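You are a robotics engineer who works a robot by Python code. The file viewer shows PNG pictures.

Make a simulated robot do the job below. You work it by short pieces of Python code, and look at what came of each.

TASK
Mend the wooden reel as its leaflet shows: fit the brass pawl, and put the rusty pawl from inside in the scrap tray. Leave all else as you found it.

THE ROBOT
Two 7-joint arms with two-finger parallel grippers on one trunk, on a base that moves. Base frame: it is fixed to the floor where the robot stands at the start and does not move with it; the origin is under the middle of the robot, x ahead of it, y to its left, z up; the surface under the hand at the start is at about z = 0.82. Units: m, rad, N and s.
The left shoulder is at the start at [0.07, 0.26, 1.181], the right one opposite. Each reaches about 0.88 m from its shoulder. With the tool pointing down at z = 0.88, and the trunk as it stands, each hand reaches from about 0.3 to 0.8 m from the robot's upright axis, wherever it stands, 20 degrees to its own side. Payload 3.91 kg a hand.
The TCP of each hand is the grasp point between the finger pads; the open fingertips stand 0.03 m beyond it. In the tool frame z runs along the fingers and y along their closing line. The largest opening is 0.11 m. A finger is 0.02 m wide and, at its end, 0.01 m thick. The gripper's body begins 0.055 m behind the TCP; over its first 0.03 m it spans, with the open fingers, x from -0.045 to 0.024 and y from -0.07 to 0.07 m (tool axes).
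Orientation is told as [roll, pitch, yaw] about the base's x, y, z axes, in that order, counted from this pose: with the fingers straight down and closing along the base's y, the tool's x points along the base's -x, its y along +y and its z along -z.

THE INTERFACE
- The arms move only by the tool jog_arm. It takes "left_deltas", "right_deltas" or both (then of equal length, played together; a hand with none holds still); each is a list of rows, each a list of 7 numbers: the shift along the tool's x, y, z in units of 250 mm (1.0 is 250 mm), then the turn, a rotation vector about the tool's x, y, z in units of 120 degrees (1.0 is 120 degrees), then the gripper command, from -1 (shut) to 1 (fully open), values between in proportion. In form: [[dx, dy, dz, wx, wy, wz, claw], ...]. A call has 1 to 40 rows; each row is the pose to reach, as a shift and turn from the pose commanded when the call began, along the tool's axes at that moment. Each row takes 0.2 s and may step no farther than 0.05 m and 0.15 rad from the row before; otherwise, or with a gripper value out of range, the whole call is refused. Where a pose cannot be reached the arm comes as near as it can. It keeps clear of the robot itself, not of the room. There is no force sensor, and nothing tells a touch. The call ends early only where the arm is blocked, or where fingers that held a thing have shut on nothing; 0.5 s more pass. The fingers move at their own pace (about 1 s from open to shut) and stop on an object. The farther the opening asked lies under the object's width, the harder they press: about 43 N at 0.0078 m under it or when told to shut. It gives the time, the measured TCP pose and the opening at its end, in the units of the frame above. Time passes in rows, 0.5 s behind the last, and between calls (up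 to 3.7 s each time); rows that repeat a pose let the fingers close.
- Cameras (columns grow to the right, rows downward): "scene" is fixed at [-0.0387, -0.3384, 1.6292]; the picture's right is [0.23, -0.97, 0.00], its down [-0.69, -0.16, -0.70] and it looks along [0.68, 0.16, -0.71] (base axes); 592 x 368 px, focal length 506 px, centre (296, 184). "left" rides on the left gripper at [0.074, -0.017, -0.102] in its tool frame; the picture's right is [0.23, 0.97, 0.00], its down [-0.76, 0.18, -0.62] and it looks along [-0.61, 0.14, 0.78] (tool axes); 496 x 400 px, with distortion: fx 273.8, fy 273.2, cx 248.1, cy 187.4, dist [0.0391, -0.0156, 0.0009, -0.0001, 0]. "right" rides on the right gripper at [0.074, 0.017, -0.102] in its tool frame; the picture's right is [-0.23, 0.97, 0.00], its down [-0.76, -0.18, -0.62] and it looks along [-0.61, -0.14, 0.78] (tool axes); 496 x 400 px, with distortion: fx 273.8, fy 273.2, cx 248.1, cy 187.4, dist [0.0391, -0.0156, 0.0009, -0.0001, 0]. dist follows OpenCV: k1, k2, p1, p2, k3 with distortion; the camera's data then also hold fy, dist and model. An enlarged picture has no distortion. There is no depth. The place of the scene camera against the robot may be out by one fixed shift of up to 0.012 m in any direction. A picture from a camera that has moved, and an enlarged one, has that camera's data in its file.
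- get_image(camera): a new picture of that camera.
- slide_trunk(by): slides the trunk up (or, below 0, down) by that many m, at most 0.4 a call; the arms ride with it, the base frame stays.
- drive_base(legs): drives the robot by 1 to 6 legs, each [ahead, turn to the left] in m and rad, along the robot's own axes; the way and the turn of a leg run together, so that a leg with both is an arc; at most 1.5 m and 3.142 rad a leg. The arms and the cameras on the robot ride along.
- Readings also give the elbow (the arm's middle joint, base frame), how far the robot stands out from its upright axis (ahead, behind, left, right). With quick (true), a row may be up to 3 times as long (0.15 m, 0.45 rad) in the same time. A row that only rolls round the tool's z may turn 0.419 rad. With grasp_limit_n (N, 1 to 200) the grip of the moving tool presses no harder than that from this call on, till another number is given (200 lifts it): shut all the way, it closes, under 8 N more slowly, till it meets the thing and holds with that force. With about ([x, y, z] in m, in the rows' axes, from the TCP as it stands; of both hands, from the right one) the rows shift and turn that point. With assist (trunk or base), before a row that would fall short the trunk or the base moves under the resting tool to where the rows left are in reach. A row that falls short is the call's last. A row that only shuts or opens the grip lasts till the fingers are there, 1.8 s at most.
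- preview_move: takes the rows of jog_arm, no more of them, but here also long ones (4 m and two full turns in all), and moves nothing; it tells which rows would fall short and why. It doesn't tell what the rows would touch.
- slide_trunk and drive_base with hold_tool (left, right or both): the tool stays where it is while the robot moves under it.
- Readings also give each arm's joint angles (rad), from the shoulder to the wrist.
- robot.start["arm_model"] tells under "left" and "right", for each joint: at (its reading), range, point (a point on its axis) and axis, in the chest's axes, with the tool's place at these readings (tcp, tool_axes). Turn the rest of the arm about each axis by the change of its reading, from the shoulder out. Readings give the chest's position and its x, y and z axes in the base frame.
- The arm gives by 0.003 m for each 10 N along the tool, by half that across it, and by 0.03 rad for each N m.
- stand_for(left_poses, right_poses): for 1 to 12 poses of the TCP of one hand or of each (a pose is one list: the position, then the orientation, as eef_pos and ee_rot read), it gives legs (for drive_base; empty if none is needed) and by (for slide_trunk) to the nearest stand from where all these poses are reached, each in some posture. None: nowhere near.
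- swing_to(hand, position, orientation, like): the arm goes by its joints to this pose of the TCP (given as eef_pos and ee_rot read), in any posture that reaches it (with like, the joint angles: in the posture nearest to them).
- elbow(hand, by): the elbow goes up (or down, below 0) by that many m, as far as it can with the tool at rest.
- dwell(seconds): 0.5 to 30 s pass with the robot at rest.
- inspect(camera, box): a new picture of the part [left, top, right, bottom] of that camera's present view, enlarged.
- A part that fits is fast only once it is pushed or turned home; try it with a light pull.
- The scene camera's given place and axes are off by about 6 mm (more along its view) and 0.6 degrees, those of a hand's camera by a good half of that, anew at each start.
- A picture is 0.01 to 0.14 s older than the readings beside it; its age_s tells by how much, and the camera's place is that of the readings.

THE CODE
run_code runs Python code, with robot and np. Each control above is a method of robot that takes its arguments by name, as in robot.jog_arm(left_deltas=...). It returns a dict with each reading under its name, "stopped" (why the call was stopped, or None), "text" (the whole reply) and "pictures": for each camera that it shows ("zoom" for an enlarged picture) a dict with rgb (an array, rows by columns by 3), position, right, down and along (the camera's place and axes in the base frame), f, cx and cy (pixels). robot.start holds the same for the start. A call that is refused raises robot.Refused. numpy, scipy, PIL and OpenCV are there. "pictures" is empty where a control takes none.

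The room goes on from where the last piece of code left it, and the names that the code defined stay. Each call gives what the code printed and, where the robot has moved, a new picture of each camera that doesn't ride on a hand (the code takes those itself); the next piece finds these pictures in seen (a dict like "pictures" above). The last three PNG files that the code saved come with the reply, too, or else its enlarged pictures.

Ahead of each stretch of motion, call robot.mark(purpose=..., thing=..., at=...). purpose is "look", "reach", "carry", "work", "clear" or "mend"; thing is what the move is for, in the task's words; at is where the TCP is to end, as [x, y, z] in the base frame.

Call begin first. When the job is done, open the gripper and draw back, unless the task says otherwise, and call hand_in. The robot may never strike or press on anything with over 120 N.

Request:
begin()

```text
The code runs in /workdir/runs/start0.
time: 0.0
left_eef_pos: [0.439, 0.4029, 1.0759]
left_ee_rot: [0.002, 0.0, 0.0]
left_width: 0.11
left_joint angles: [-0.494, 2.382, 0.468, 2.056, -1.051, 0.518, 2.59]
left_elbow: [0.2285, 0.5106, 1.4211]
right_eef_pos: [0.4584, -0.4724, 1.0593]
right_ee_rot: [0.001, -0.001, -0.001]
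right_width: 0.11
right_joint angles: [-0.494, 2.374, 0.264, 1.885, -0.981, 0.536, 2.365]
right_elbow: [0.2331, -0.5169, 1.4101]
trunk travel left (down, up): [-0.691, 0.249]
robot x, y, heading: [-0.0018, 0.0005, 0.003]
stands out: [0.512, 0.284, 0.593, 0.599]
chest position: [0.0004, 0.0004, 1.1821]
chest axes: [[1.0, 0.0, -0.0001], [0.0, 1.0, 0.0], [0.0001, 0.0, 1.0]]
at 0 s; pictures: scene
```

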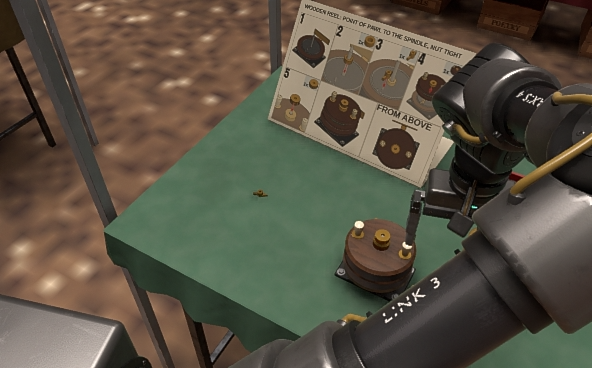

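```python
from PIL import Image
import json
print({k:v for k,v in robot.start.items() if k not in('pictures',)})
def sv(p,name,s=1):
    im=Image.fromarray(p['rgb'].astype(np.uint8))
    if s!=1: im=im.resize((int(im.width*s),int(im.height*s)),Image.LANCZOS)
    im.save(name)
r=robot.inspect(camera='scene',box=[260,0,480,190]); sv(r['pictures']['zoom'],'a.png'); print(r['pictures']['zoom']['rgb'].shape)
r=robot.get_image(camera='left'); sv(r['pictures']['left'],'l.png',2)
r=robot.get_image(camera='right'); sv(r['pictures']['right'],'r.png',2)
print({k:v for k,v in r['pictures']['right'].items() if k!='rgb'})
```

```text
{'stopped': None, 'text': 'time: 0.0\nleft_eef_pos: [0.439, 0.4029, 1.0759]\nleft_ee_rot: [0.002, 0.0, 0.0]\nleft_width: 0.11\nleft_joint angles: [-0.494, 2.382, 0.468, 2.056, -1.051, 0.518, 2.59]\nleft_elbow: [0.2285, 0.5106, 1.4211]\nright_eef_pos: [0.4584, -0.4724, 1.0593]\nright_ee_rot: [0.001, -0.001, -0.001]\nright_width: 0.11\nright_joint angles: [-0.494, 2.374, 0.264, 1.885, -0.981, 0.536, 2.365]\nright_elbow: [0.2331, -0.5169, 1.4101]\ntrunk travel left (down, up): [-0.691, 0.249]\nrobot x, y, heading: [-0.0018, 0.0005, 0.003]\nstands out: [0.512, 0.284, 0.593, 0.599]\nchest position: [0.0004, 0.0004, 1.1821]\nchest axes: [[1.0, 0.0, -0.0001], [0.0, 1.0, 0.0], [0.0001, 0.0, 1.0]]', 'time': 0.0, 'left_eef_pos': [0.439, 0.4029, 1.0759], 'left_ee_rot': [0.002, 0.0, 0.0], 'left_width': 0.11, 'left_joint angles': [-0.494, 2.382, 0.468, 2.056, -1.051, 0.518, 2.59], 'left_elbow': [0.2285, 0.5106, 1.4211], 'right_eef_pos': [0.4584, -0.4724, 1.0593], 'right_ee_rot': [0.001, -0.001, -0.001], 'right_width': 0.11, 'right_joint angles': [-0.494, 2.374, 0.264, 1.885, -0.981, 0.536, 2.365], 'right_elbow': [0.2331, -0.5169, 1.4101], 'trunk travel left (down, up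)': [-0.691, 0.249], 'robot x, y, heading': [-0.0018, 0.0005, 0.003], 'stands out': [0.512, 0.284, 0.593, 0.599], 'chest position': [0.0004, 0.0004, 1.1821], 'chest axes': [[1.0, 0.0, -0.0001], [0.0, 1.0, 0.0], [0.0001, 0.0, 1.0]], 'arm_model': {'left': {'at': [-0.49375, 2.38325, 0.46722, 2.05687, -1.05104, 0.51784, 2.59007], 'range': [[-1.15192, 2.96706], [-0.40143, 2.56563], [-2.56563, 2.56563], [0.03491, 2.51327], [-1.46608, 1.46608], [-2.00713, 2.00713], [-3.00197, 3.00197]], 'point': [[0.0698, 0.1878, 0.0001], [0.0698, 0.2602, 0.0001], [0.1089, 0.3383, 0.0726], [0.2289, 0.5103, 0.2373], [0.406, 0.3827, 0.1526], [0.4387, 0.4028, 0.0852], [0.4387, 0.4028, 0.0302]], 'axis': [[0.0, -1.0, 0.0], [0.8806, 0.0, -0.4738], [-0.344, -0.6878, -0.6393], [0.1058, 0.6481, -0.7542], [-0.74, -0.4554, -0.4951], [-0.524, 0.8517, -0.0002], [-0.0002, 0.0001, 1.0]], 'slides': [False, False, False, False, False, False, False], 'tcp': [0.4388, 0.4028, -0.1048], 'tool_axes': [[-1.0, -0.0001, -0.0002], [-0.0001, 1.0, -0.0001], [0.0002, -0.0001, -1.0]]}, 'right': {'at': [-0.49393, 2.37365, 0.26407, 1.88408, -0.98018, 0.53582, 2.3644], 'range': [[-1.15192, 2.96706], [-0.40143, 2.56563], [-2.56563, 2.56563], [0.03491, 2.51327], [-1.46608, 1.46608], [-2.00713, 2.00713], [-3.00197, 3.00197]], 'point': [[0.0698, -0.1878, 0.0001], [0.0698, -0.2601, 0.0001], [0.1085, -0.339, 0.072], [0.2279, -0.5172, 0.2305], [0.4291, -0.4447, 0.1353], [0.4574, -0.4725, 0.0686], [0.4574, -0.4725, 0.0136]], 'axis': [[0.0, -1.0, 0.0], [-0.8805, 0.0, 0.474], [0.341, -0.6947, 0.6334], [0.0881, 0.6944, 0.7142], [0.6129, -0.603, 0.5107], [0.7013, 0.7129, 0.0002], [0.0003, 0.0, -1.0]], 'slides': [False, False, False, False, False, False, False], 'tcp': [0.4574, -0.4725, -0.1214], 'tool_axes': [[-1.0, -0.0001, -0.0003], [-0.0001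, 1.0, 0.0], [0.0003, 0.0, -1.0]]}}}
(368, 592, 3)
{'position': array([ 0.3835, -0.4545,  1.1618]), 'right': array([ 2.272e-01,  9.739e-01, -6.000e-04]), 'down': array([ 0.7623, -0.1775,  0.6225]), 'along': array([ 0.6061, -0.1419, -0.7827]), 'f': 273.8, 'cx': 248.1, 'cy': 187.4, 'fy': 273.2, 'dist': array([ 0.0391, -0.0156,  0.0009, -0.0001,  0.    ]), 'model': 'radial', 'age_s': 0.118}
at 0 s; pictures: a.png, l.png, r.png
```

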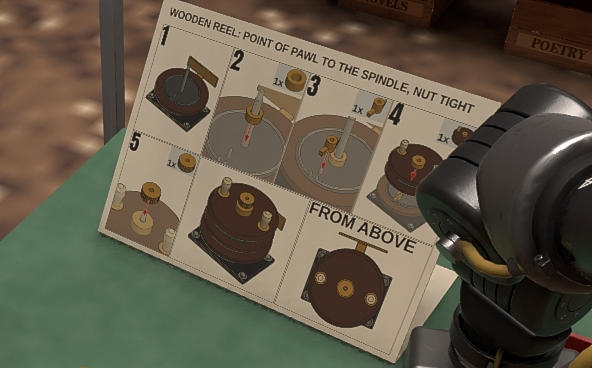

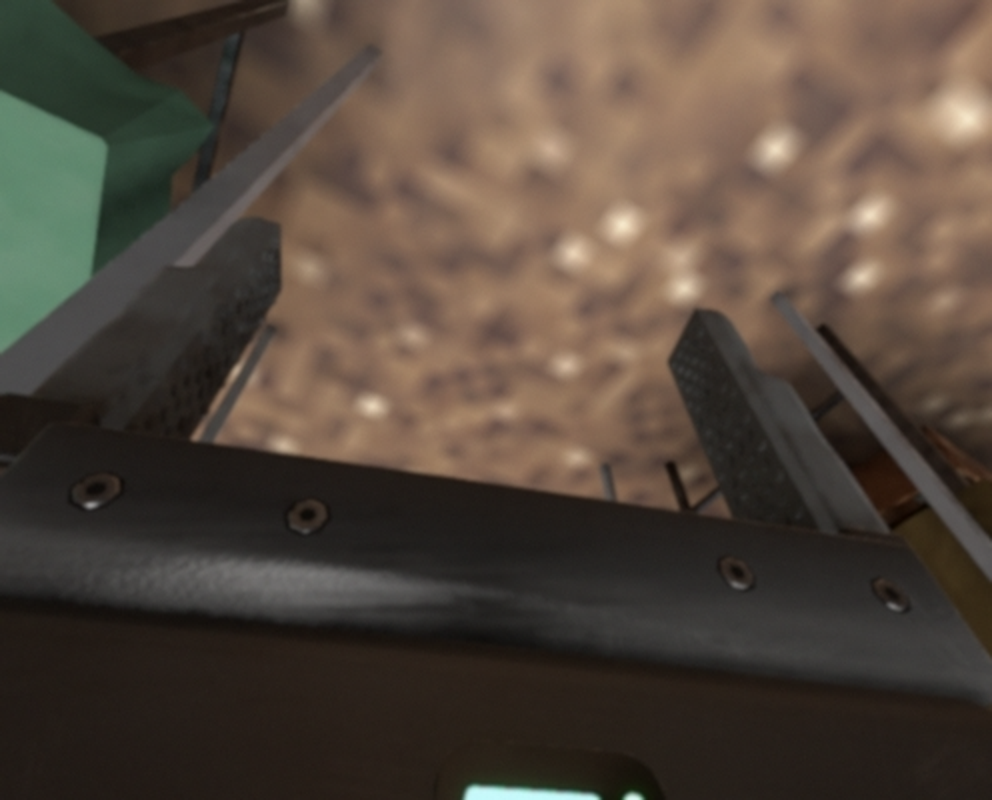

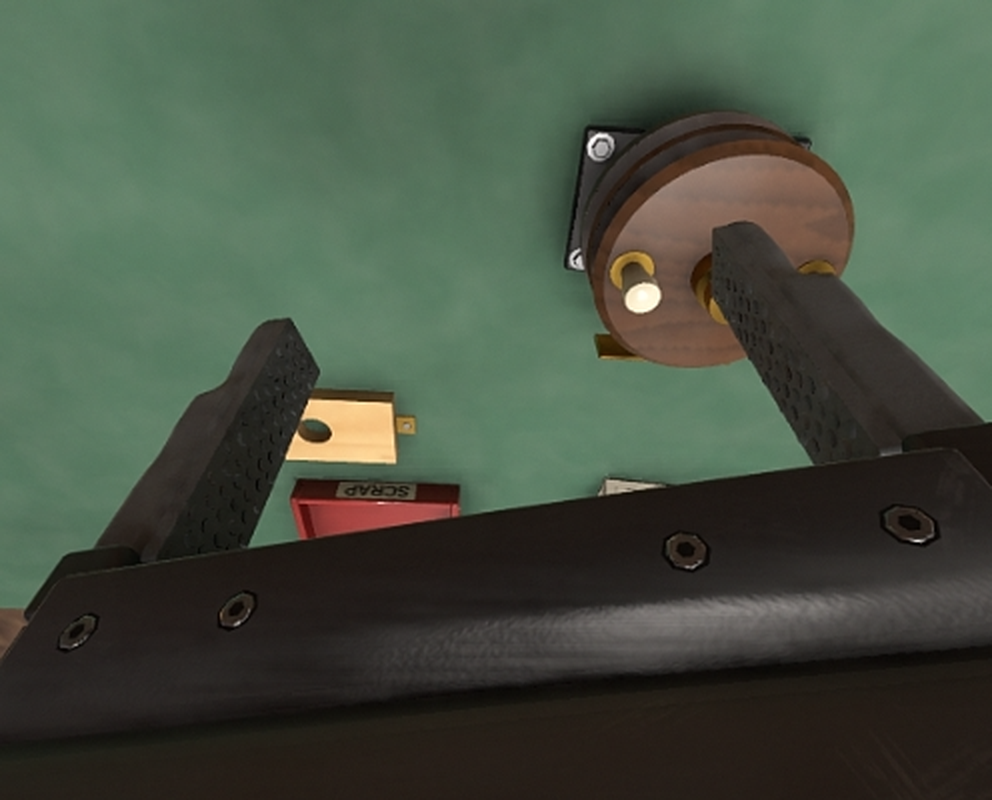

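```python
def zoom(cam,box,name,s=2):
    r=robot.inspect(camera=cam,box=box); p=r['pictures']['zoom']; sv(p,name,s); return p
zoom('scene',[285,15,380,85],'a.png')
zoom('scene',[350,35,450,115],'b.png')
zoom('scene',[270,65,375,150],'c.png')
```

```text
at 0 s; pictures: a.png, b.png, c.png
```

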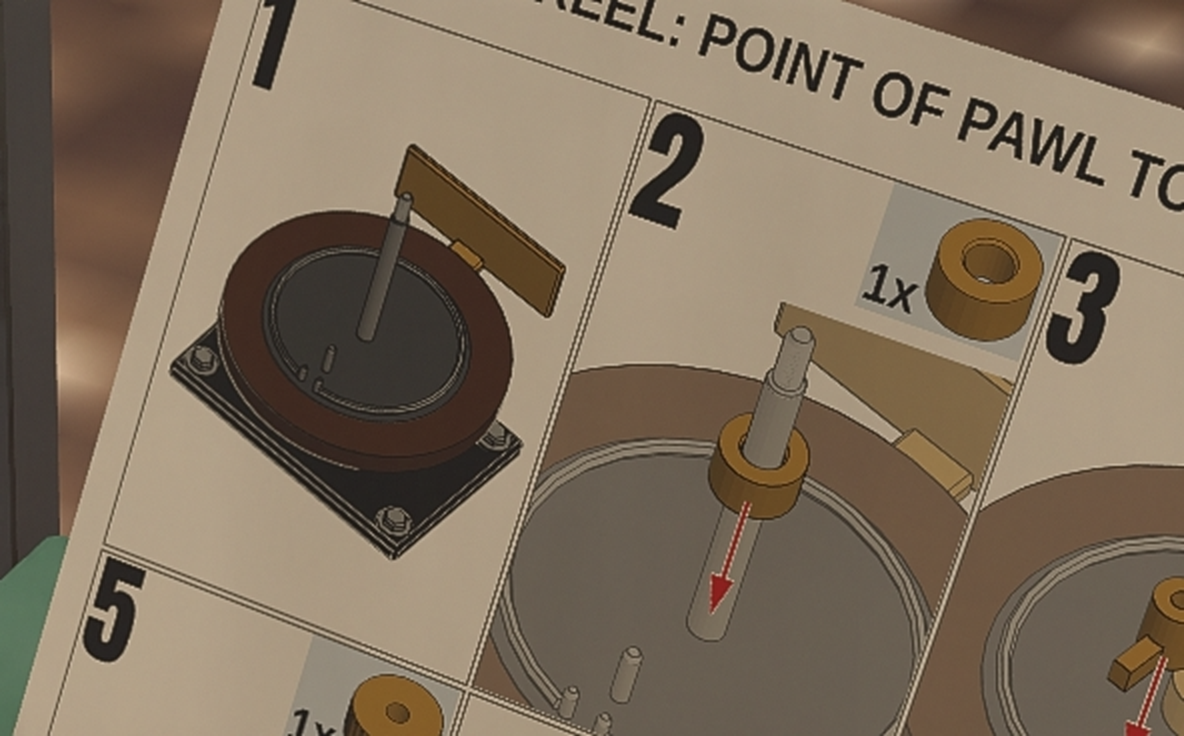

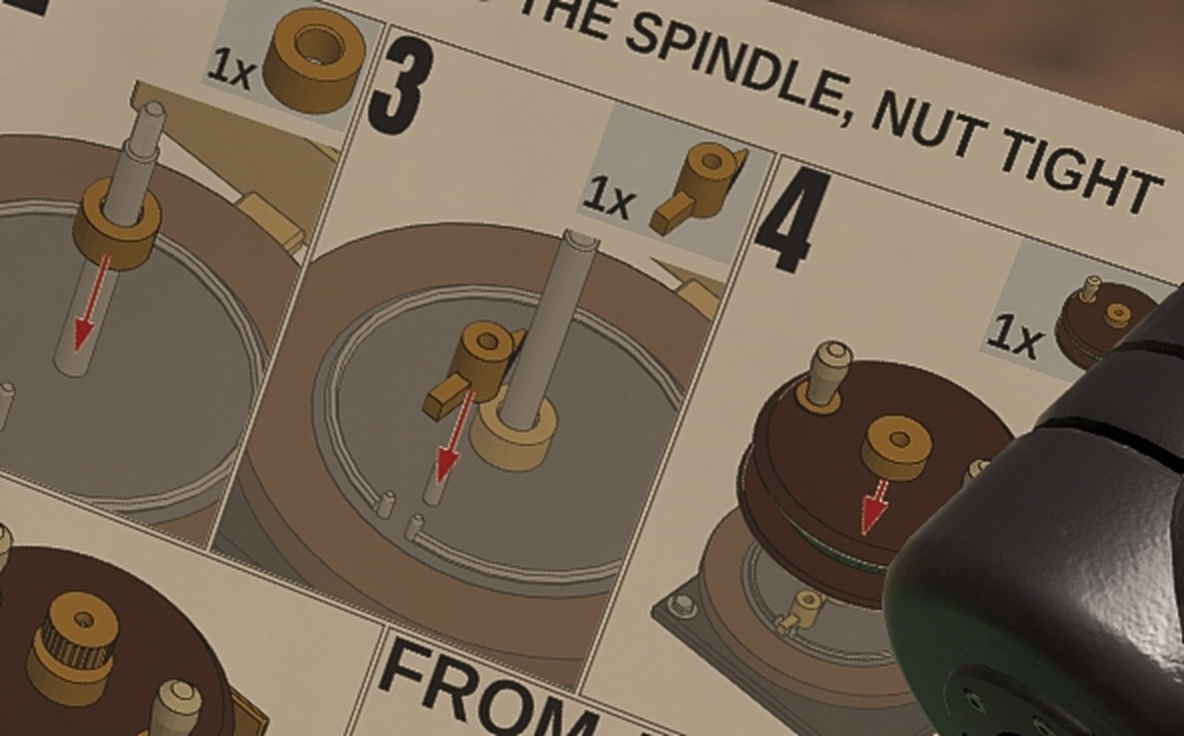

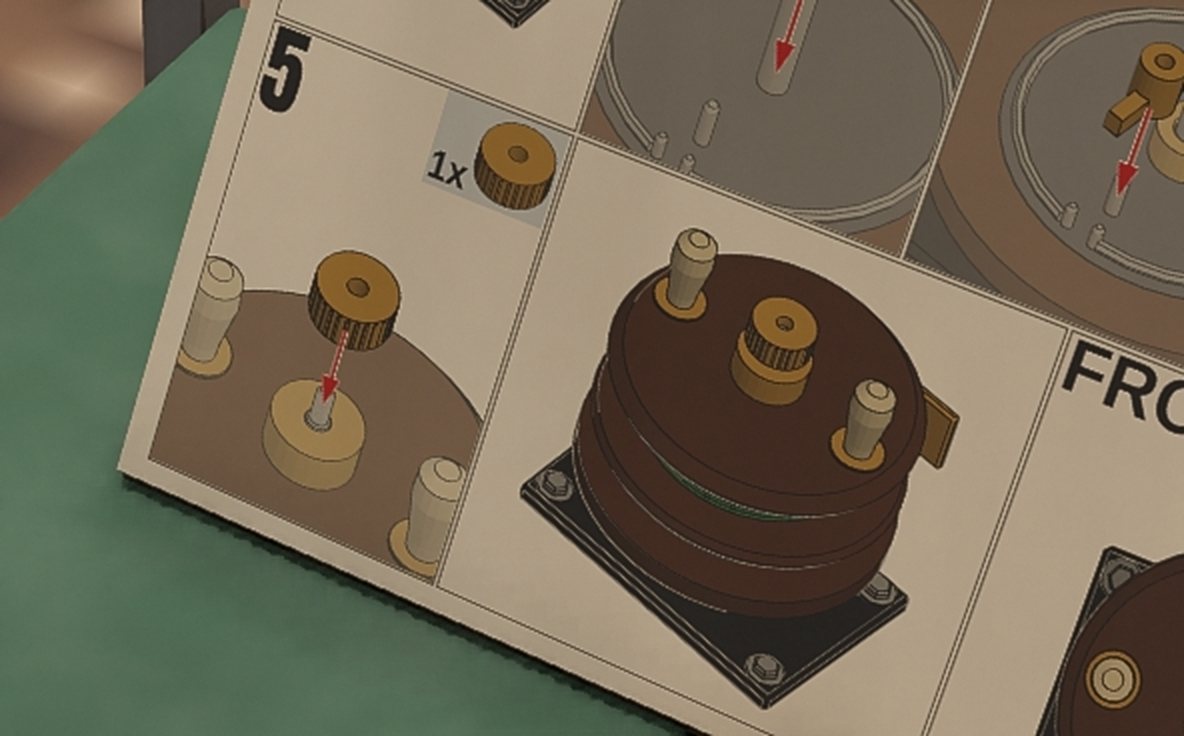

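```python
pz_reel=zoom('scene',[325,205,435,305],'a.png')
pz_pawl=zoom('scene',[235,178,285,209],'b.png')
zoom('scene',[360,95,460,190],'c.png')
for p in (pz_reel,pz_pawl): print({k:v for k,v in p.items() if k!='rgb'})
print({k:v for k,v in robot.start['pictures']['scene'].items() if k!='rgb'})
```

```text
{'position': array([-0.0387, -0.3384,  1.6292]), 'right': array([ 0.2295, -0.9733,  0.    ]), 'down': array([-0.6944, -0.1638, -0.7007]), 'along': array([ 0.6819,  0.1608, -0.7135]), 'f': 1860.4, 'cx': -13.1, 'cy': -77.3, 'age_s': 0.114}
{'position': array([-0.0387, -0.3384,  1.6292]), 'right': array([ 0.2295, -0.9733,  0.    ]), 'down': array([-0.6944, -0.1638, -0.7007]), 'along': array([ 0.6819,  0.1608, -0.7135]), 'f': 5985.5, 'cx': 722.2, 'cy': 71.5, 'age_s': 0.114}
{'position': array([-0.0387, -0.3384,  1.6292]), 'right': array([ 0.2295, -0.9733,  0.    ]), 'down': array([-0.6944, -0.1638, -0.7007]), 'along': array([ 0.6819,  0.1608, -0.7135]), 'f': 505.5, 'cx': 296.0, 'cy': 184.0, 'age_s': 0.114}
at 0 s; pictures: a.png, b.png, c.png
```

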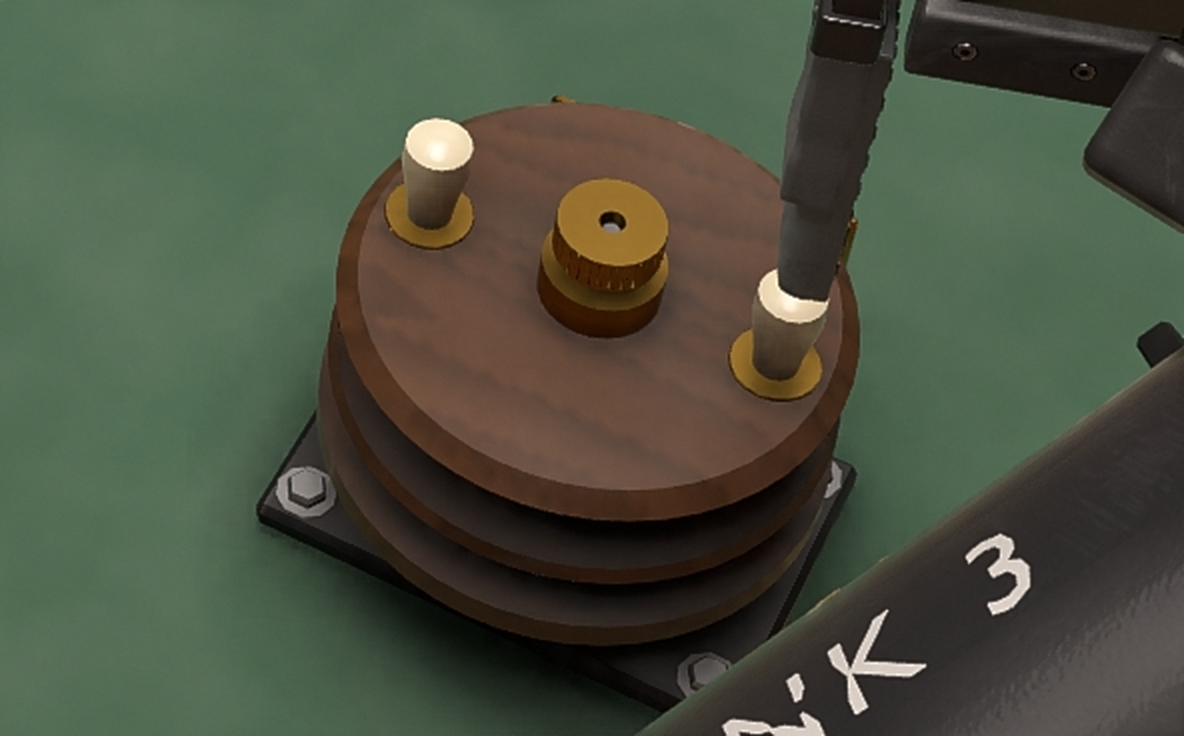

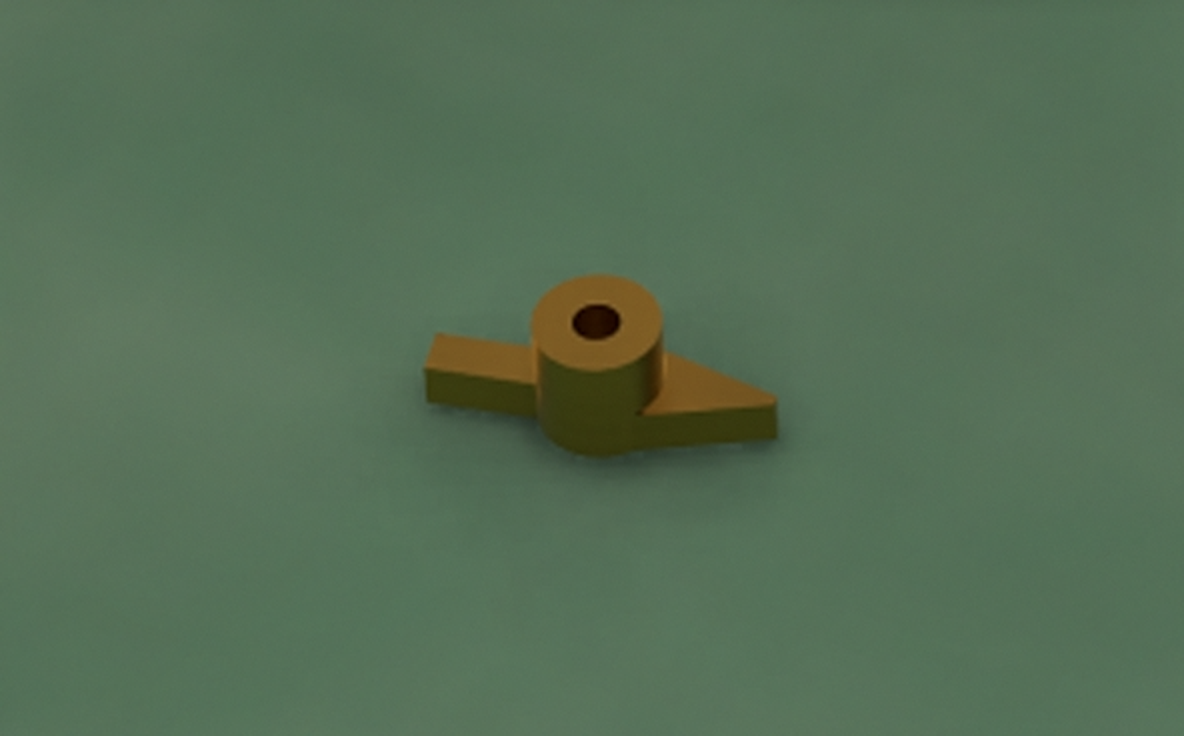

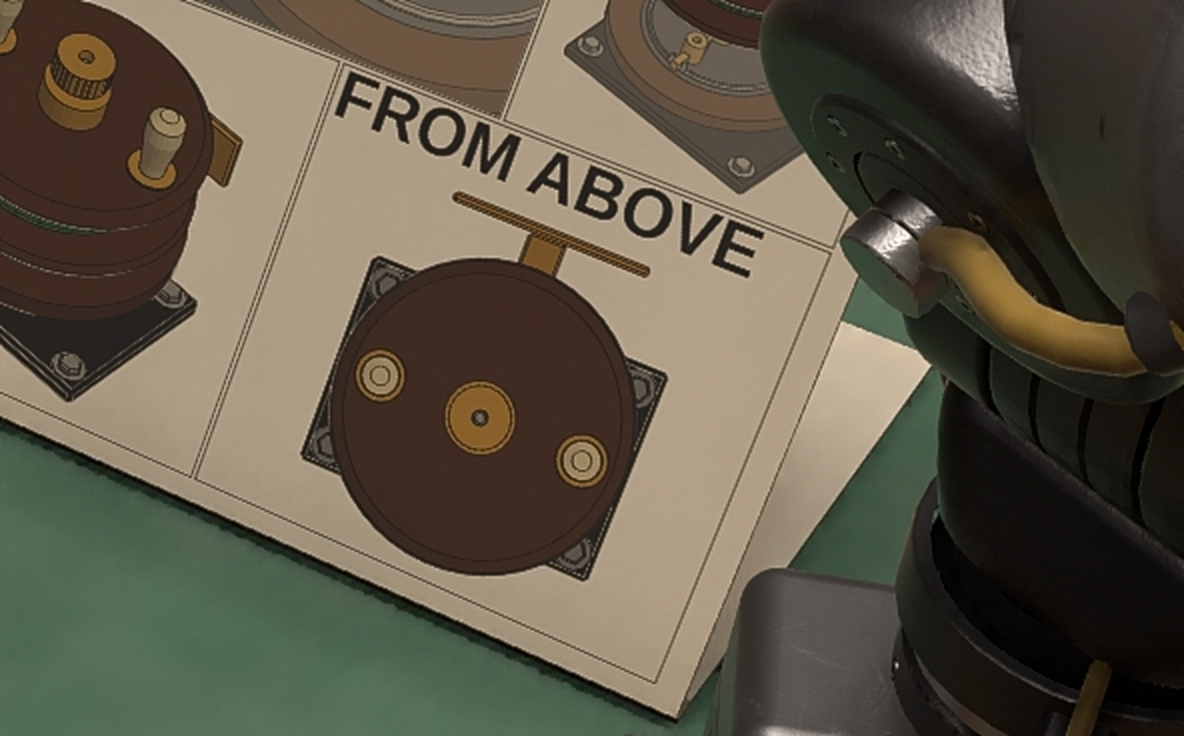

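```python
pr_reel=zoom('right',[270,45,440,195],'a.png')
pr_blk=zoom('right',[120,175,250,280],'b.png')
sv(robot.start['pictures']['scene'],'c.png',2)
for p in (pr_reel,pr_blk): print({k:v for k,v in p.items() if k!='rgb'},p['rgb'].shape)
```

```text
{'position': array([ 0.3835, -0.4545,  1.1618]), 'right': array([ 2.272e-01,  9.739e-01, -6.000e-04]), 'down': array([ 0.7623, -0.1775,  0.6225]), 'along': array([ 0.6061, -0.1419, -0.7827]), 'f': 723.7, 'cx': -30.6, 'cy': 374.0, 'age_s': 0.118} (394, 496, 3)
{'position': array([ 0.3835, -0.4545,  1.1618]), 'right': array([ 2.272e-01,  9.739e-01, -6.000e-04]), 'down': array([ 0.7623, -0.1775,  0.6225]), 'along': array([ 0.6061, -0.1419, -0.7827]), 'f': 1030.1, 'cx': 483.5, 'cy': 46.6, 'age_s': 0.118} (394, 496, 3)
at 0 s; pictures: a.png, b.png, c.png
```

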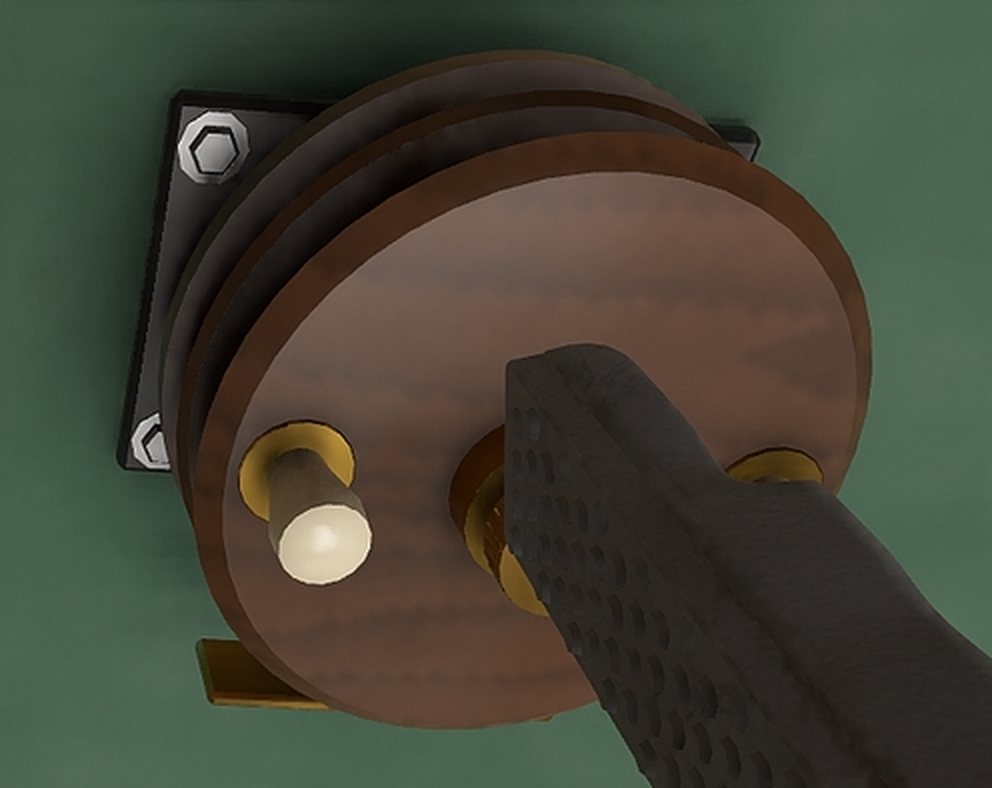

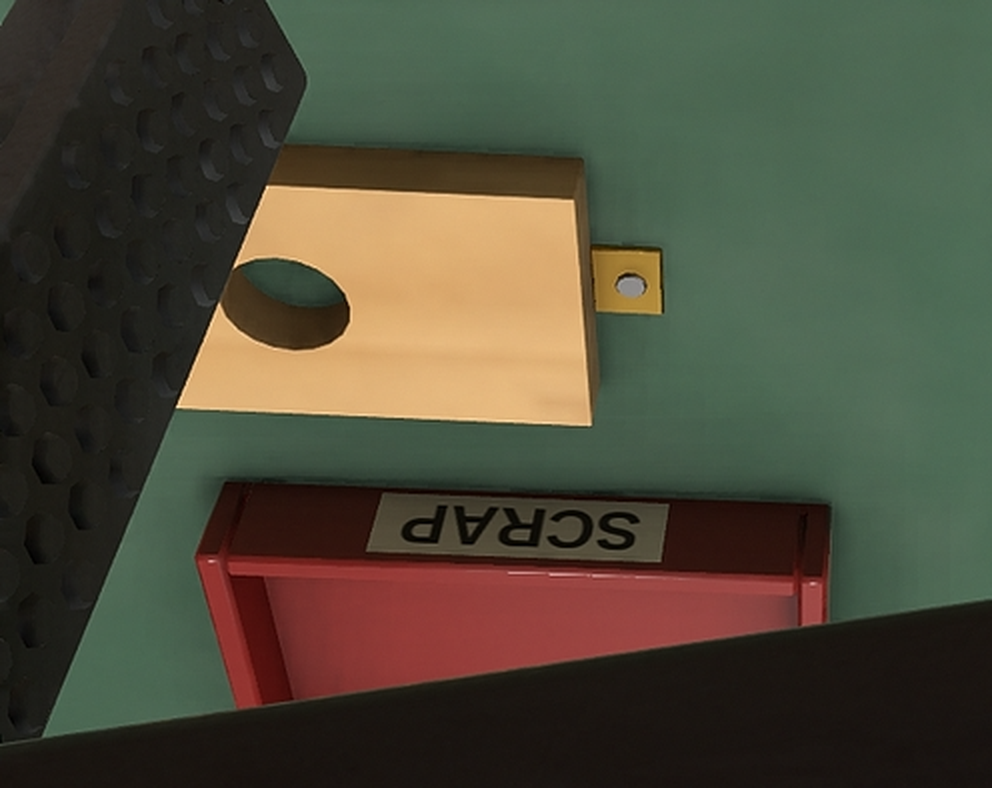

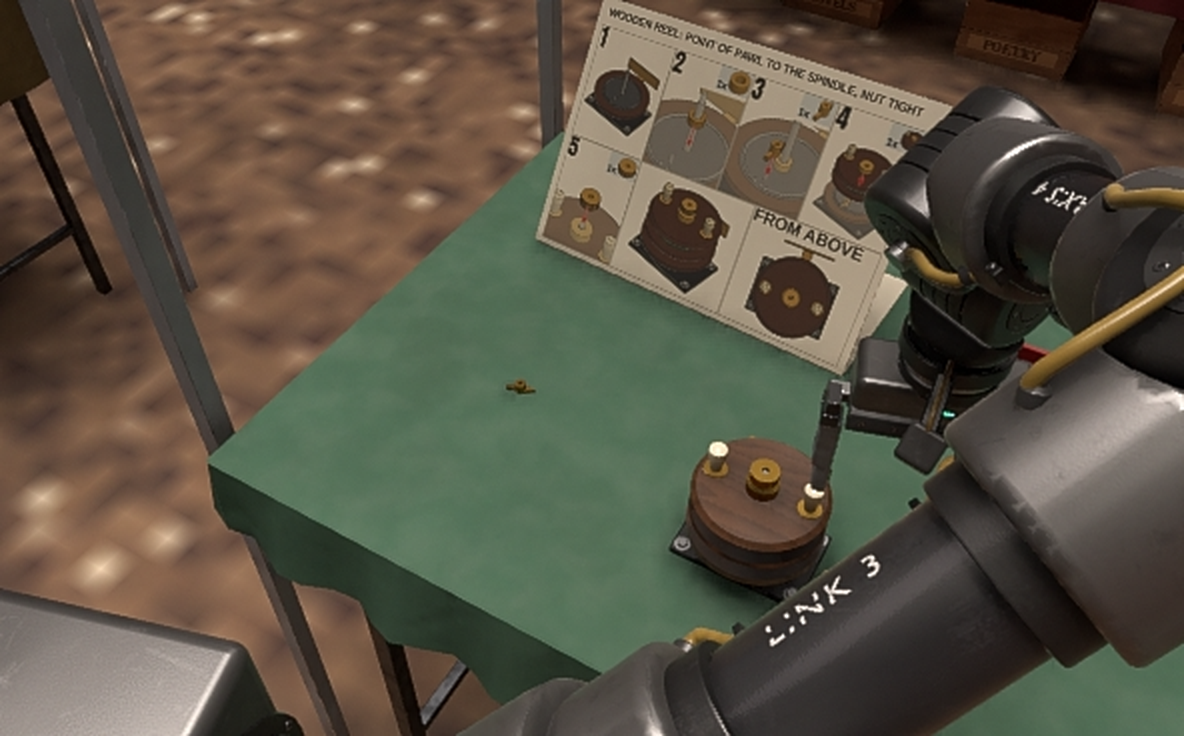

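```python
import cv2
from scipy.spatial.transform import Rotation as Rot
from scipy.optimize import least_squares
np.set_printoptions(precision=4,suppress=True,linewidth=160)
def ray(p,u,v,s=1):
    # u,v in picture scaled by s (pixel-edge coords)
    u=u/s; v=v/s
    if p.get('dist') is not None:
        K=np.array([[p['f'],0,p['cx']],[0,p.get('fy',p['f']),p['cy']],[0,0,1]])
        x,y=cv2.undistortPoints(np.array([[[u,v]]],float),K,np.array(p['dist'],float))[0,0]
    else:
        x=(u-p['cx'])/p['f']; y=(v-p['cy'])/p.get('fy',p['f'])
    d=x*np.array(p['right'])+y*np.array(p['down'])+np.array(p['along'])
    return np.array(p['position'],float),d/np.linalg.norm(d)
def onz(p,u,v,z,s=2):
    o,d=ray(p,u,v,s); return o+d*(z-o[2])/d[2]
def tri(*rs):
    A=np.zeros((3,3));b=np.zeros(3)
    for o,d in rs:
        M=np.eye(3)-np.outer(d,d);A+=M;b+=M@o
    X=np.linalg.solve(A,b)
    return X,[float(np.linalg.norm(np.cross(X-o,d))) for o,d in rs]
def proj(p,X,s=1):
    X=np.atleast_2d(X)-np.array(p['position'])
    z=X@np.array(p['along']); x=X@np.array(p['right'])/z; y=X@np.array(p['down'])/z
    if p.get('dist') is not None:
        k1,k2,p1,p2,k3=p['dist']; r2=x*x+y*y; c=1+k1*r2+k2*r2**2+k3*r2**3
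        x,y=x*c+2*p1*x*y+p2*(r2+2*x*x), y*c+p1*(r2+2*y*y)+2*p2*x*y
    return np.stack([p['cx']+p['f']*x,p['cy']+p.get('fy',p['f'])*y],-1)*s
print('knobR top',tri(ray(pz_reel,791,296,2),ray(pr_reel,324,544,2)))
print('knobR base',tri(ray(pz_reel,775,363,2),ray(pr_reel,296,473,2)))
print('bolt near right',tri(ray(pz_reel,708,668,2),ray(pr_reel,214,151,2)))
print('plate corner near left',tri(ray(pz_reel,258,512,2),ray(pr_reel,758,135,2)))
print('plate corner far right',tri(ray(pz_reel,855,466,2),ray(pr_reel,120,468,2)))
for z in (0.82,0.83):
    print('pawl',z,onz(pz_pawl,597,321,z+0.012),onz(pz_pawl,777,438,z),onz(pz_pawl,427,402,z))
    print('block',onz(pr_blk,584,159,z),onz(pr_blk,285,304,z+0.02), onz(pr_blk,573,200,z+0.02),onz(pr_blk,592,425,z+0.02))
    print('tray',onz(pr_blk,226,484,z),onz(pr_blk,830,506,z))
for z in (0.90,0.91,0.92,0.93): print('nut',onz(pz_reel,612,221,z))
```

```text
knobR top (array([ 0.5657, -0.4075,  0.8817]), [0.0022097786335109693, 0.002209778633510821])
knobR base (array([ 0.5597, -0.4081,  0.8602]), [0.003331633246340298, 0.0033316332463403805])
bolt near right (array([ 0.503 , -0.4083,  0.8026]), [0.00684344127453349, 0.006843441274533465])
plate corner near left (array([ 0.5299, -0.2831,  0.7956]), [0.002587246172200229, 0.002587246172200188])
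plate corner far right (array([ 0.5987, -0.4434,  0.7703]), [0.006004506572256645, 0.006004506572256589])
pawl 0.82 [ 0.683  -0.0881  0.832 ] [ 0.6833 -0.1047  0.82  ] [ 0.6802 -0.0719  0.82  ]
block [ 0.6471 -0.6018  0.82  ] [ 0.6561 -0.6705  0.84  ] [ 0.6418 -0.5992  0.84  ] [ 0.7077 -0.6185  0.84  ]
tray [ 0.7277 -0.725   0.82  ] [ 0.7699 -0.5803  0.82  ]
pawl 0.83 [ 0.6739 -0.0913  0.842 ] [ 0.6743 -0.1076  0.83  ] [ 0.6713 -0.0752  0.83  ]
block [ 0.6394 -0.5975  0.83  ] [ 0.6476 -0.6638  0.85  ] [ 0.6337 -0.5947  0.85  ] [ 0.6977 -0.6134  0.85  ]
tray [ 0.7176 -0.7171  0.83  ] [ 0.7586 -0.5767  0.83  ]
nut [ 0.5668 -0.3595  0.9   ]
nut [ 0.5585 -0.3592  0.91  ]
nut [ 0.5502 -0.3589  0.92  ]
nut [ 0.5419 -0.3586  0.93  ]
at 0 s; pictures: none, as the robot has not moved
```

```python
z=0.825
a=onz(pr_reel,177,95,z);b=onz(pr_reel,758,135,z);c=onz(pr_reel,120,468,z)
print(a,b,c,(b+c)/2,np.linalg.norm(a-b),np.linalg.norm(a-c))
b2=onz(pz_reel,258,512,z);c2=onz(pz_reel,855,466,z);print(b2,c2,(b2+c2)/2,np.linalg.norm(b2-c2),np.linalg.norm(b-c))
R0=np.diag([-1.,1,-1])
def Rof(rpy): return Rot.from_euler('xyz',rpy).as_matrix()@R0
class S: pass
st=S(); st.pos=np.array(robot.start['right_eef_pos']); st.rpy=np.array([0.,0,0]); st.w=0.11; st.last=robot.start
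def claw(w): return float(np.clip(w/0.11*2-1,-1,1))
def rows_for(poses):
    R=Rof(st.rpy); rows=[]
    for p,rpy,w in poses:
        d=R.T@(np.array(p)-st.pos)/0.25
        if np.allclose(rpy[:2],0) and np.allclose(st.rpy[:2],0):
            rv=np.array([0,0,-(rpy[2]-st.rpy[2])])
        else:
            rv=Rot.from_matrix(R.T@Rof(rpy)).as_rotvec()
        rows.append([*map(float,d),*map(float,rv/np.radians(120)),claw(w)])
    return rows
for yaw in (0,-0.3,-0.6,-0.9):
    r=robot.preview_move(right_deltas=rows_for([([0.555,-0.36,0.99],[0,0,yaw],0.05),([0.555,-0.36,0.93],[0,0,yaw],0.05)]))
    print(yaw,r['text'])
```

```text
[ 0.4784 -0.4233  0.825 ] [ 0.516  -0.2986  0.825 ] [ 0.5651 -0.4491  0.825 ] [ 0.5406 -0.3739  0.825 ] 0.13028340005988245 0.09052960441397066
[ 0.5125 -0.2837  0.825 ] [ 0.5622 -0.4324  0.825 ] [ 0.5373 -0.358   0.825 ] 0.15680476072986704 0.1583486712372209
0 every row is in reach
-0.3 every row is in reach
-0.6 right hand would fall short: row 2 (row 2: joint 1, 7 at its end (1 is at the shoulder); short by 0.061 m and 0.0 rad; another posture of the arm reaches the last pose; with assist the robot looks for a place from which the rows are in reach)
-0.9 right hand would fall short: row 1, 2 (row 1: joint 5, 7 at its end (1 is at the shoulder); short by 0.049 m and 0.279 rad; another posture of the arm reaches the last pose; with assist the robot looks for a place from which the rows are in reach)
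at 0 s; pictures: scene
```

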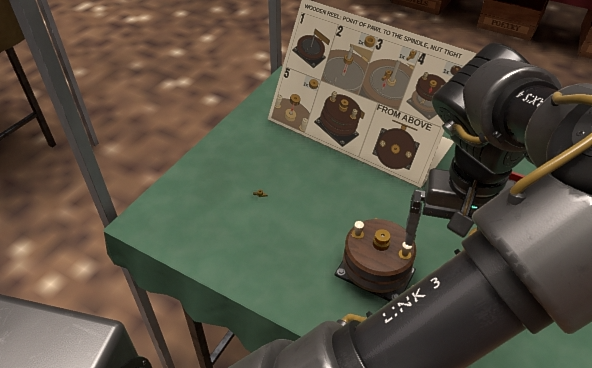

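```python
from scipy.interpolate import PchipInterpolator
def path(wps,vmax=0.04,wmax=0.13,nmin=2,wfrac=1.0):
    # wps: list of (pos,rpy,width); flowing path through them
    P=np.array([np.r_[st.pos,st.rpy,st.w]]+[np.r_[p,r,w] for p,r,w in wps],float)
    seg=np.maximum(np.linalg.norm(np.diff(P[:,:3],axis=0),axis=1)/vmax,np.linalg.norm(np.diff(P[:,3:6],axis=0),axis=1)/wmax)
    seg=np.maximum(seg,0.3); t=np.r_[0,np.cumsum(seg)]
    f=PchipInterpolator(t,P,axis=0)
    n=max(nmin,int(np.ceil(t[-1])))
    while True:
        v=np.minimum(1,np.minimum(np.arange(1,n+1),np.arange(n,0,-1))/2.5); s=np.r_[0,np.cumsum(v)]/v.sum()*t[-1]
        Q=f(s)
        if np.linalg.norm(np.diff(Q[:,:3],axis=0),axis=1).max()<=min(vmax*1.15,0.049) and np.linalg.norm(np.diff(Q[:,3:6],axis=0),axis=1).max()<=wmax*1.1: break
        n+=1
    return [(q[:3],q[3:6],q[6]) for q in Q[1:]]
log=[]
def run(poses,**kw):
    r=robot.jog_arm(right_deltas=rows_for(poses),**kw)
    st.pos=np.array(poses[-1][0],float);st.rpy=np.array(poses[-1][1],float);st.w=poses[-1][2];st.last=r
    log.append((st.pos.copy(),st.rpy.copy(),st.w,{k:v for k,v in r.items() if k!='pictures'}))
    print('rows',len(poses),'t',r['time'],'stopped',r['stopped'],'\n cmd',st.pos,st.rpy,'meas',r['right_eef_pos'],r['right_ee_rot'],'w',r['right_width'],'\n q',r['right_joint angles'],'chest',r['chest position'])
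    return r
def go(wps,vmax=0.04,wmax=0.13,nmin=2,**kw): return run(path(wps,vmax,wmax,nmin),**kw)
def prev(poses): print(robot.preview_move(right_deltas=rows_for(poses))['text'])
views={}
def snap(name):
    r=robot.get_image(camera='right'); p=r['pictures']['right']
    views[name]=dict(full=p,pos=st.pos.copy(),rpy=st.rpy.copy(),rd={k:v for k,v in st.last.items() if k!='pictures'},z={})
    return p
def zm(name,key,box,fn,s=2):
    p=zoom('right',box,fn,s); views[name]['z'][key]=p; return p
snap('v0'); views['v0']['z']={'reel':pr_reel,'blk':pr_blk}
robot.mark(purpose='reach',thing='nut',at=[0.54,-0.374,1.0])
r=go([([0.54,-0.374,1.0],[0,0,-0.28],0.044)])
p=snap('v1'); sv(p,'a.png',2); print({k:v for k,v in p.items() if k!='rgb'}); print(r['pictures'].keys())
```

```text
rows 5 t 1.6 stopped None 
 cmd [ 0.54  -0.374  1.   ] [ 0.    0.   -0.28] meas [0.5389, -0.3734, 0.9992] [0.006, 0.003, -0.28] w 0.0436 
 q [-0.922, 2.485, 0.691, 1.717, -1.058, 0.435, 2.801] chest [-0.0002, 0.0008, 1.1801]
{'position': array([ 0.4727, -0.3361,  1.102 ]), 'right': array([0.4895, 0.872 , 0.0009]), 'down': array([ 0.6838, -0.3845,  0.6201]), 'along': array([ 0.5411, -0.3029, -0.7845]), 'f': 273.8, 'cx': 248.1, 'cy': 187.4, 'fy': 273.2, 'dist': array([ 0.0391, -0.0156,  0.0009, -0.0001,  0.    ]), 'model': 'radial', 'age_s': 0.13}
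dict_keys([])
at 2 s; pictures: scene, a.png
```

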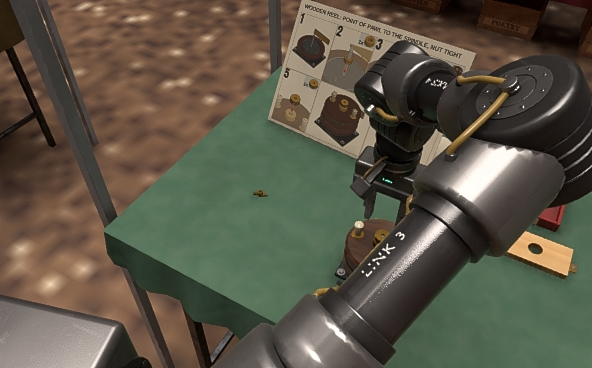

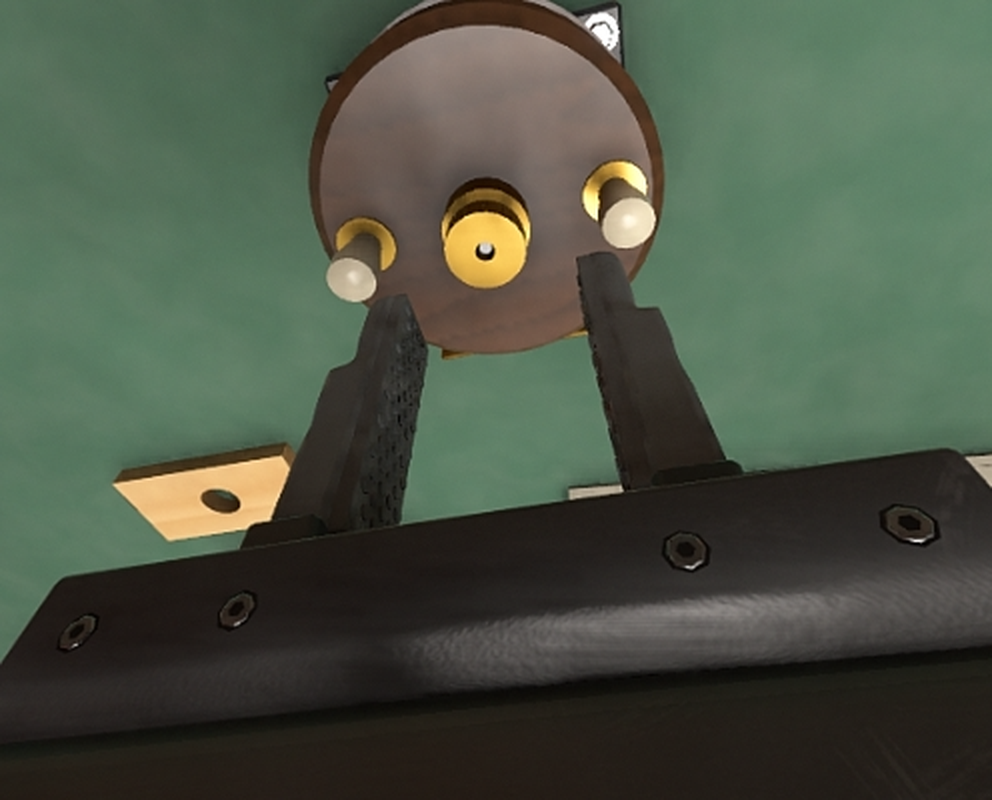

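```python
zm('v1','reel',[150,0,340,185],'a.png')
zm('v1','blk',[45,200,165,285],'b.png')
ps_blk=zoom('scene',[490,195,592,290],'c.png')
print({k:v for k,v in views['v1']['z']['reel'].items() if k!='rgb'})
r=robot.get_image(camera='right'); print(r['text'])
```

```text
{'position': array([ 0.4727, -0.3361,  1.102 ]), 'right': array([0.4895, 0.872 , 0.0009]), 'down': array([ 0.6838, -0.3845,  0.6201]), 'along': array([ 0.5411, -0.3029, -0.7845]), 'f': 589.7, 'cx': 254.4, 'cy': 399.2, 'age_s': 0.13}
taken
at 2 s; pictures: a.png, b.png, c.png
```

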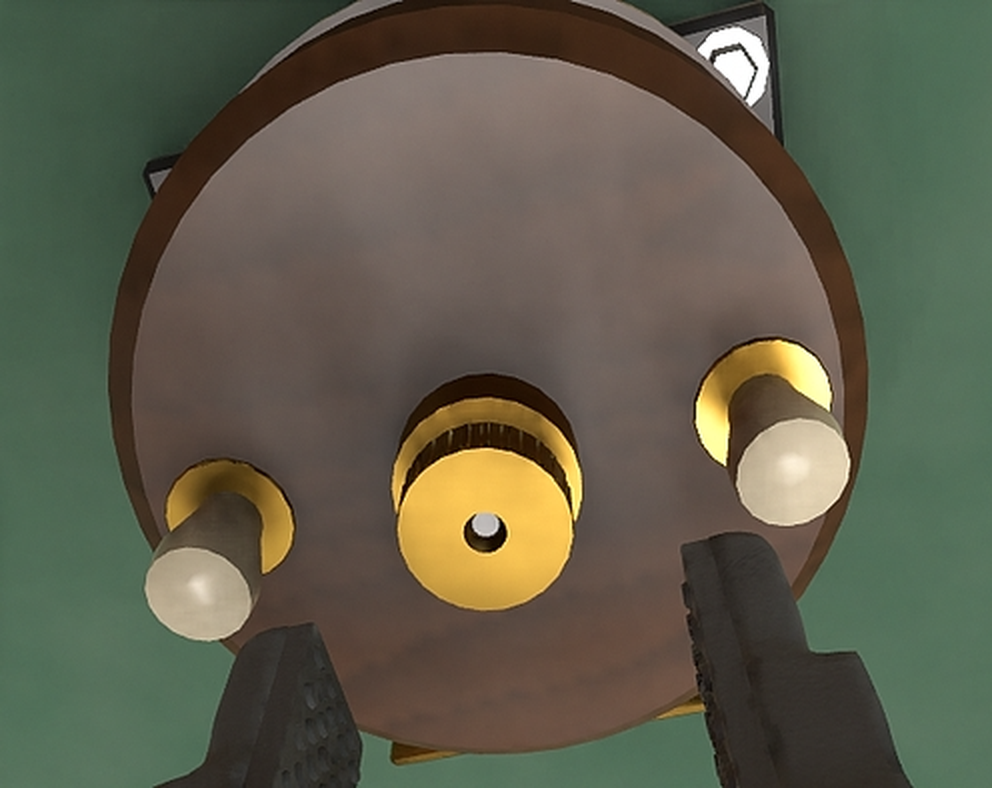

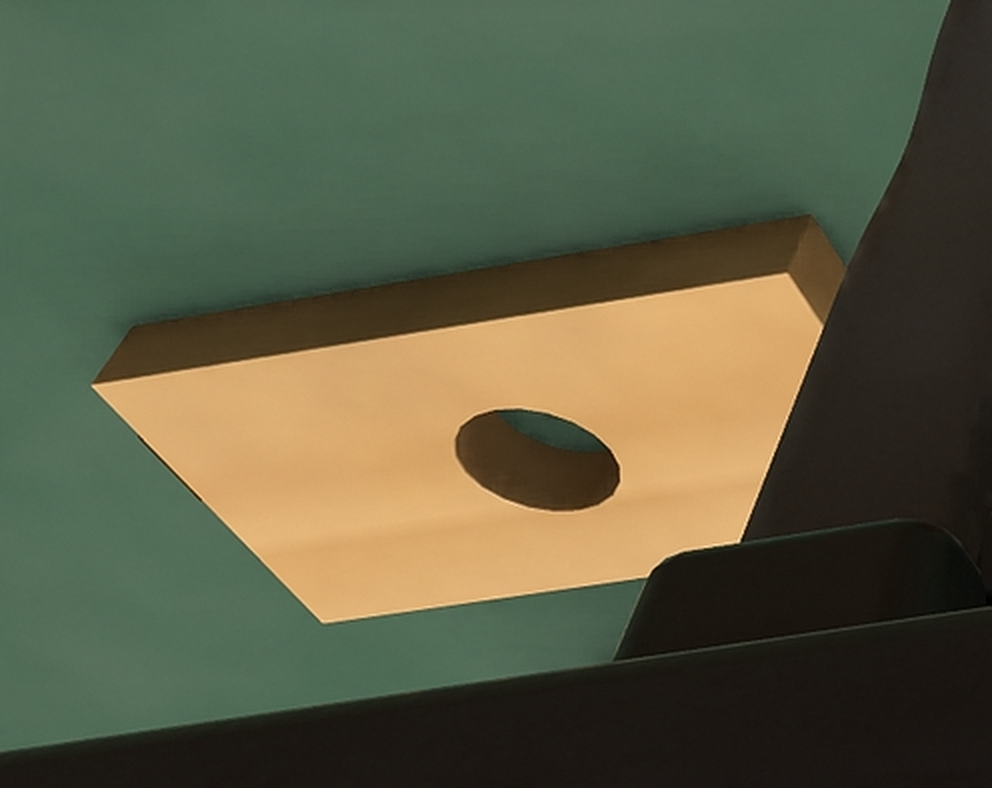

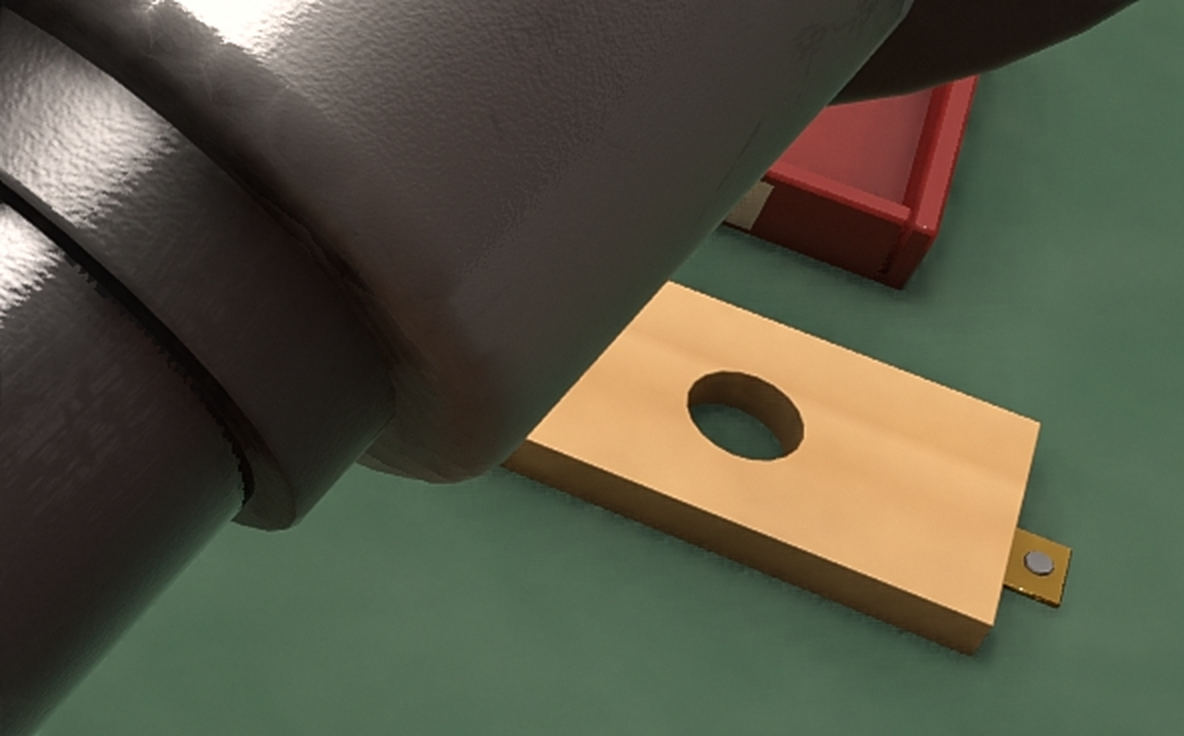

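```python
z1=views['v1']['z']['reel']; b1=views['v1']['z']['blk']
print('knobR top',tri(ray(z1,199,594,2),ray(pr_reel,324,544,2)))
print('knobR base',tri(ray(z1,231,518,2),ray(pr_reel,296,473,2)))
print('plate nl',tri(ray(z1,773,10,2),ray(pr_reel,758,135,2)))
print('plate nr',tri(ray(z1,145,172,2),ray(pr_reel,172,101,2)))
print('blk top nl',tri(ray(b1,788,274,2),ray(pr_blk,573,200,2)))
print('blk bot nl',tri(ray(b1,811,216,2),ray(pr_blk,584,159,2)))
print('blk hole',tri(ray(b1,538,460,2),ray(pr_blk,285,304,2)))
for z in (0.91,0.92,0.93,0.94):
    a=onz(z1,199,594,z);b=onz(z1,793,472,z);c=onz(z1,231,518,z-0.025);d=onz(z1,763,405,z-0.025)
    print(z,'nut',onz(z1,485,532,z),'knobs mid',(a+b)/2,np.linalg.norm(a-b),'base mid',(c+d)/2,np.linalg.norm(c-d))
# camera in tool frame
def camtool(v):
    p=v['full']; R=Rof(v['rd']['right_ee_rot']); t=np.array(v['rd']['right_eef_pos'])
    return R.T@(p['position']-t), R.T@np.c_[p['right'],p['down'],p['along']]
for k in views: print(camtool(views[k]))
```

```text
knobR top (array([ 0.5247, -0.4188,  0.9428]), [0.00048782292251219484, 0.00048782292251225783])
knobR base (array([ 0.5246, -0.4187,  0.9168]), [0.0004179679036429966, 0.0004179679036429157])
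plate nl (array([ 0.5156, -0.3013,  0.8292]), [0.0014209426273102102, 0.0014209426273102332])
plate nr (array([ 0.4786, -0.4254,  0.83  ]), [0.0007882193384502994, 0.0007882193384504604])
blk top nl (array([ 0.6424, -0.5994,  0.8402]), [0.000646658730369456, 0.000646658730369437])
blk bot nl (array([ 0.6418, -0.5987,  0.8279]), [0.0006387896201107248, 0.0006387896201107449])
blk hole (array([ 0.6565, -0.6707,  0.8402]), [0.0005124178160368861, 0.0005124178160367175])
0.91 nut [ 0.5509 -0.3846  0.91  ] knobs mid [ 0.5515 -0.3848  0.91  ] 0.10747063094791315 base mid [ 0.5492 -0.3832  0.885 ] 0.10446614947620655
0.92 nut [ 0.5469 -0.3821  0.92  ] knobs mid [ 0.5474 -0.3823  0.92  ] 0.10187320225270939 base mid [ 0.5456 -0.381   0.895 ] 0.09965204120541363
0.93 nut [ 0.5428 -0.3796  0.93  ] knobs mid [ 0.5433 -0.3797  0.93  ] 0.09627577355750547 base mid [ 0.5421 -0.3788  0.905 ] 0.09483793293462069
0.94 nut [ 0.5387 -0.377   0.94  ] knobs mid [ 0.5392 -0.3772  0.94  ] 0.0906783448623018 base mid [ 0.5386 -0.3767  0.915 ] 0.0900238246638278
(array([ 0.0748,  0.0179, -0.1026]), array([[-0.2262, -0.7631, -0.6055],
       [ 0.9741, -0.1761, -0.1421],
       [ 0.0018, -0.6219,  0.7832]]))
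(array([ 0.0742,  0.0182, -0.1025]), array([[-0.2295, -0.7616, -0.6061],
       [ 0.9733, -0.1768, -0.1463],
       [ 0.0043, -0.6235,  0.7818]]))
at 2 s; pictures: none, as the robot has not moved
```

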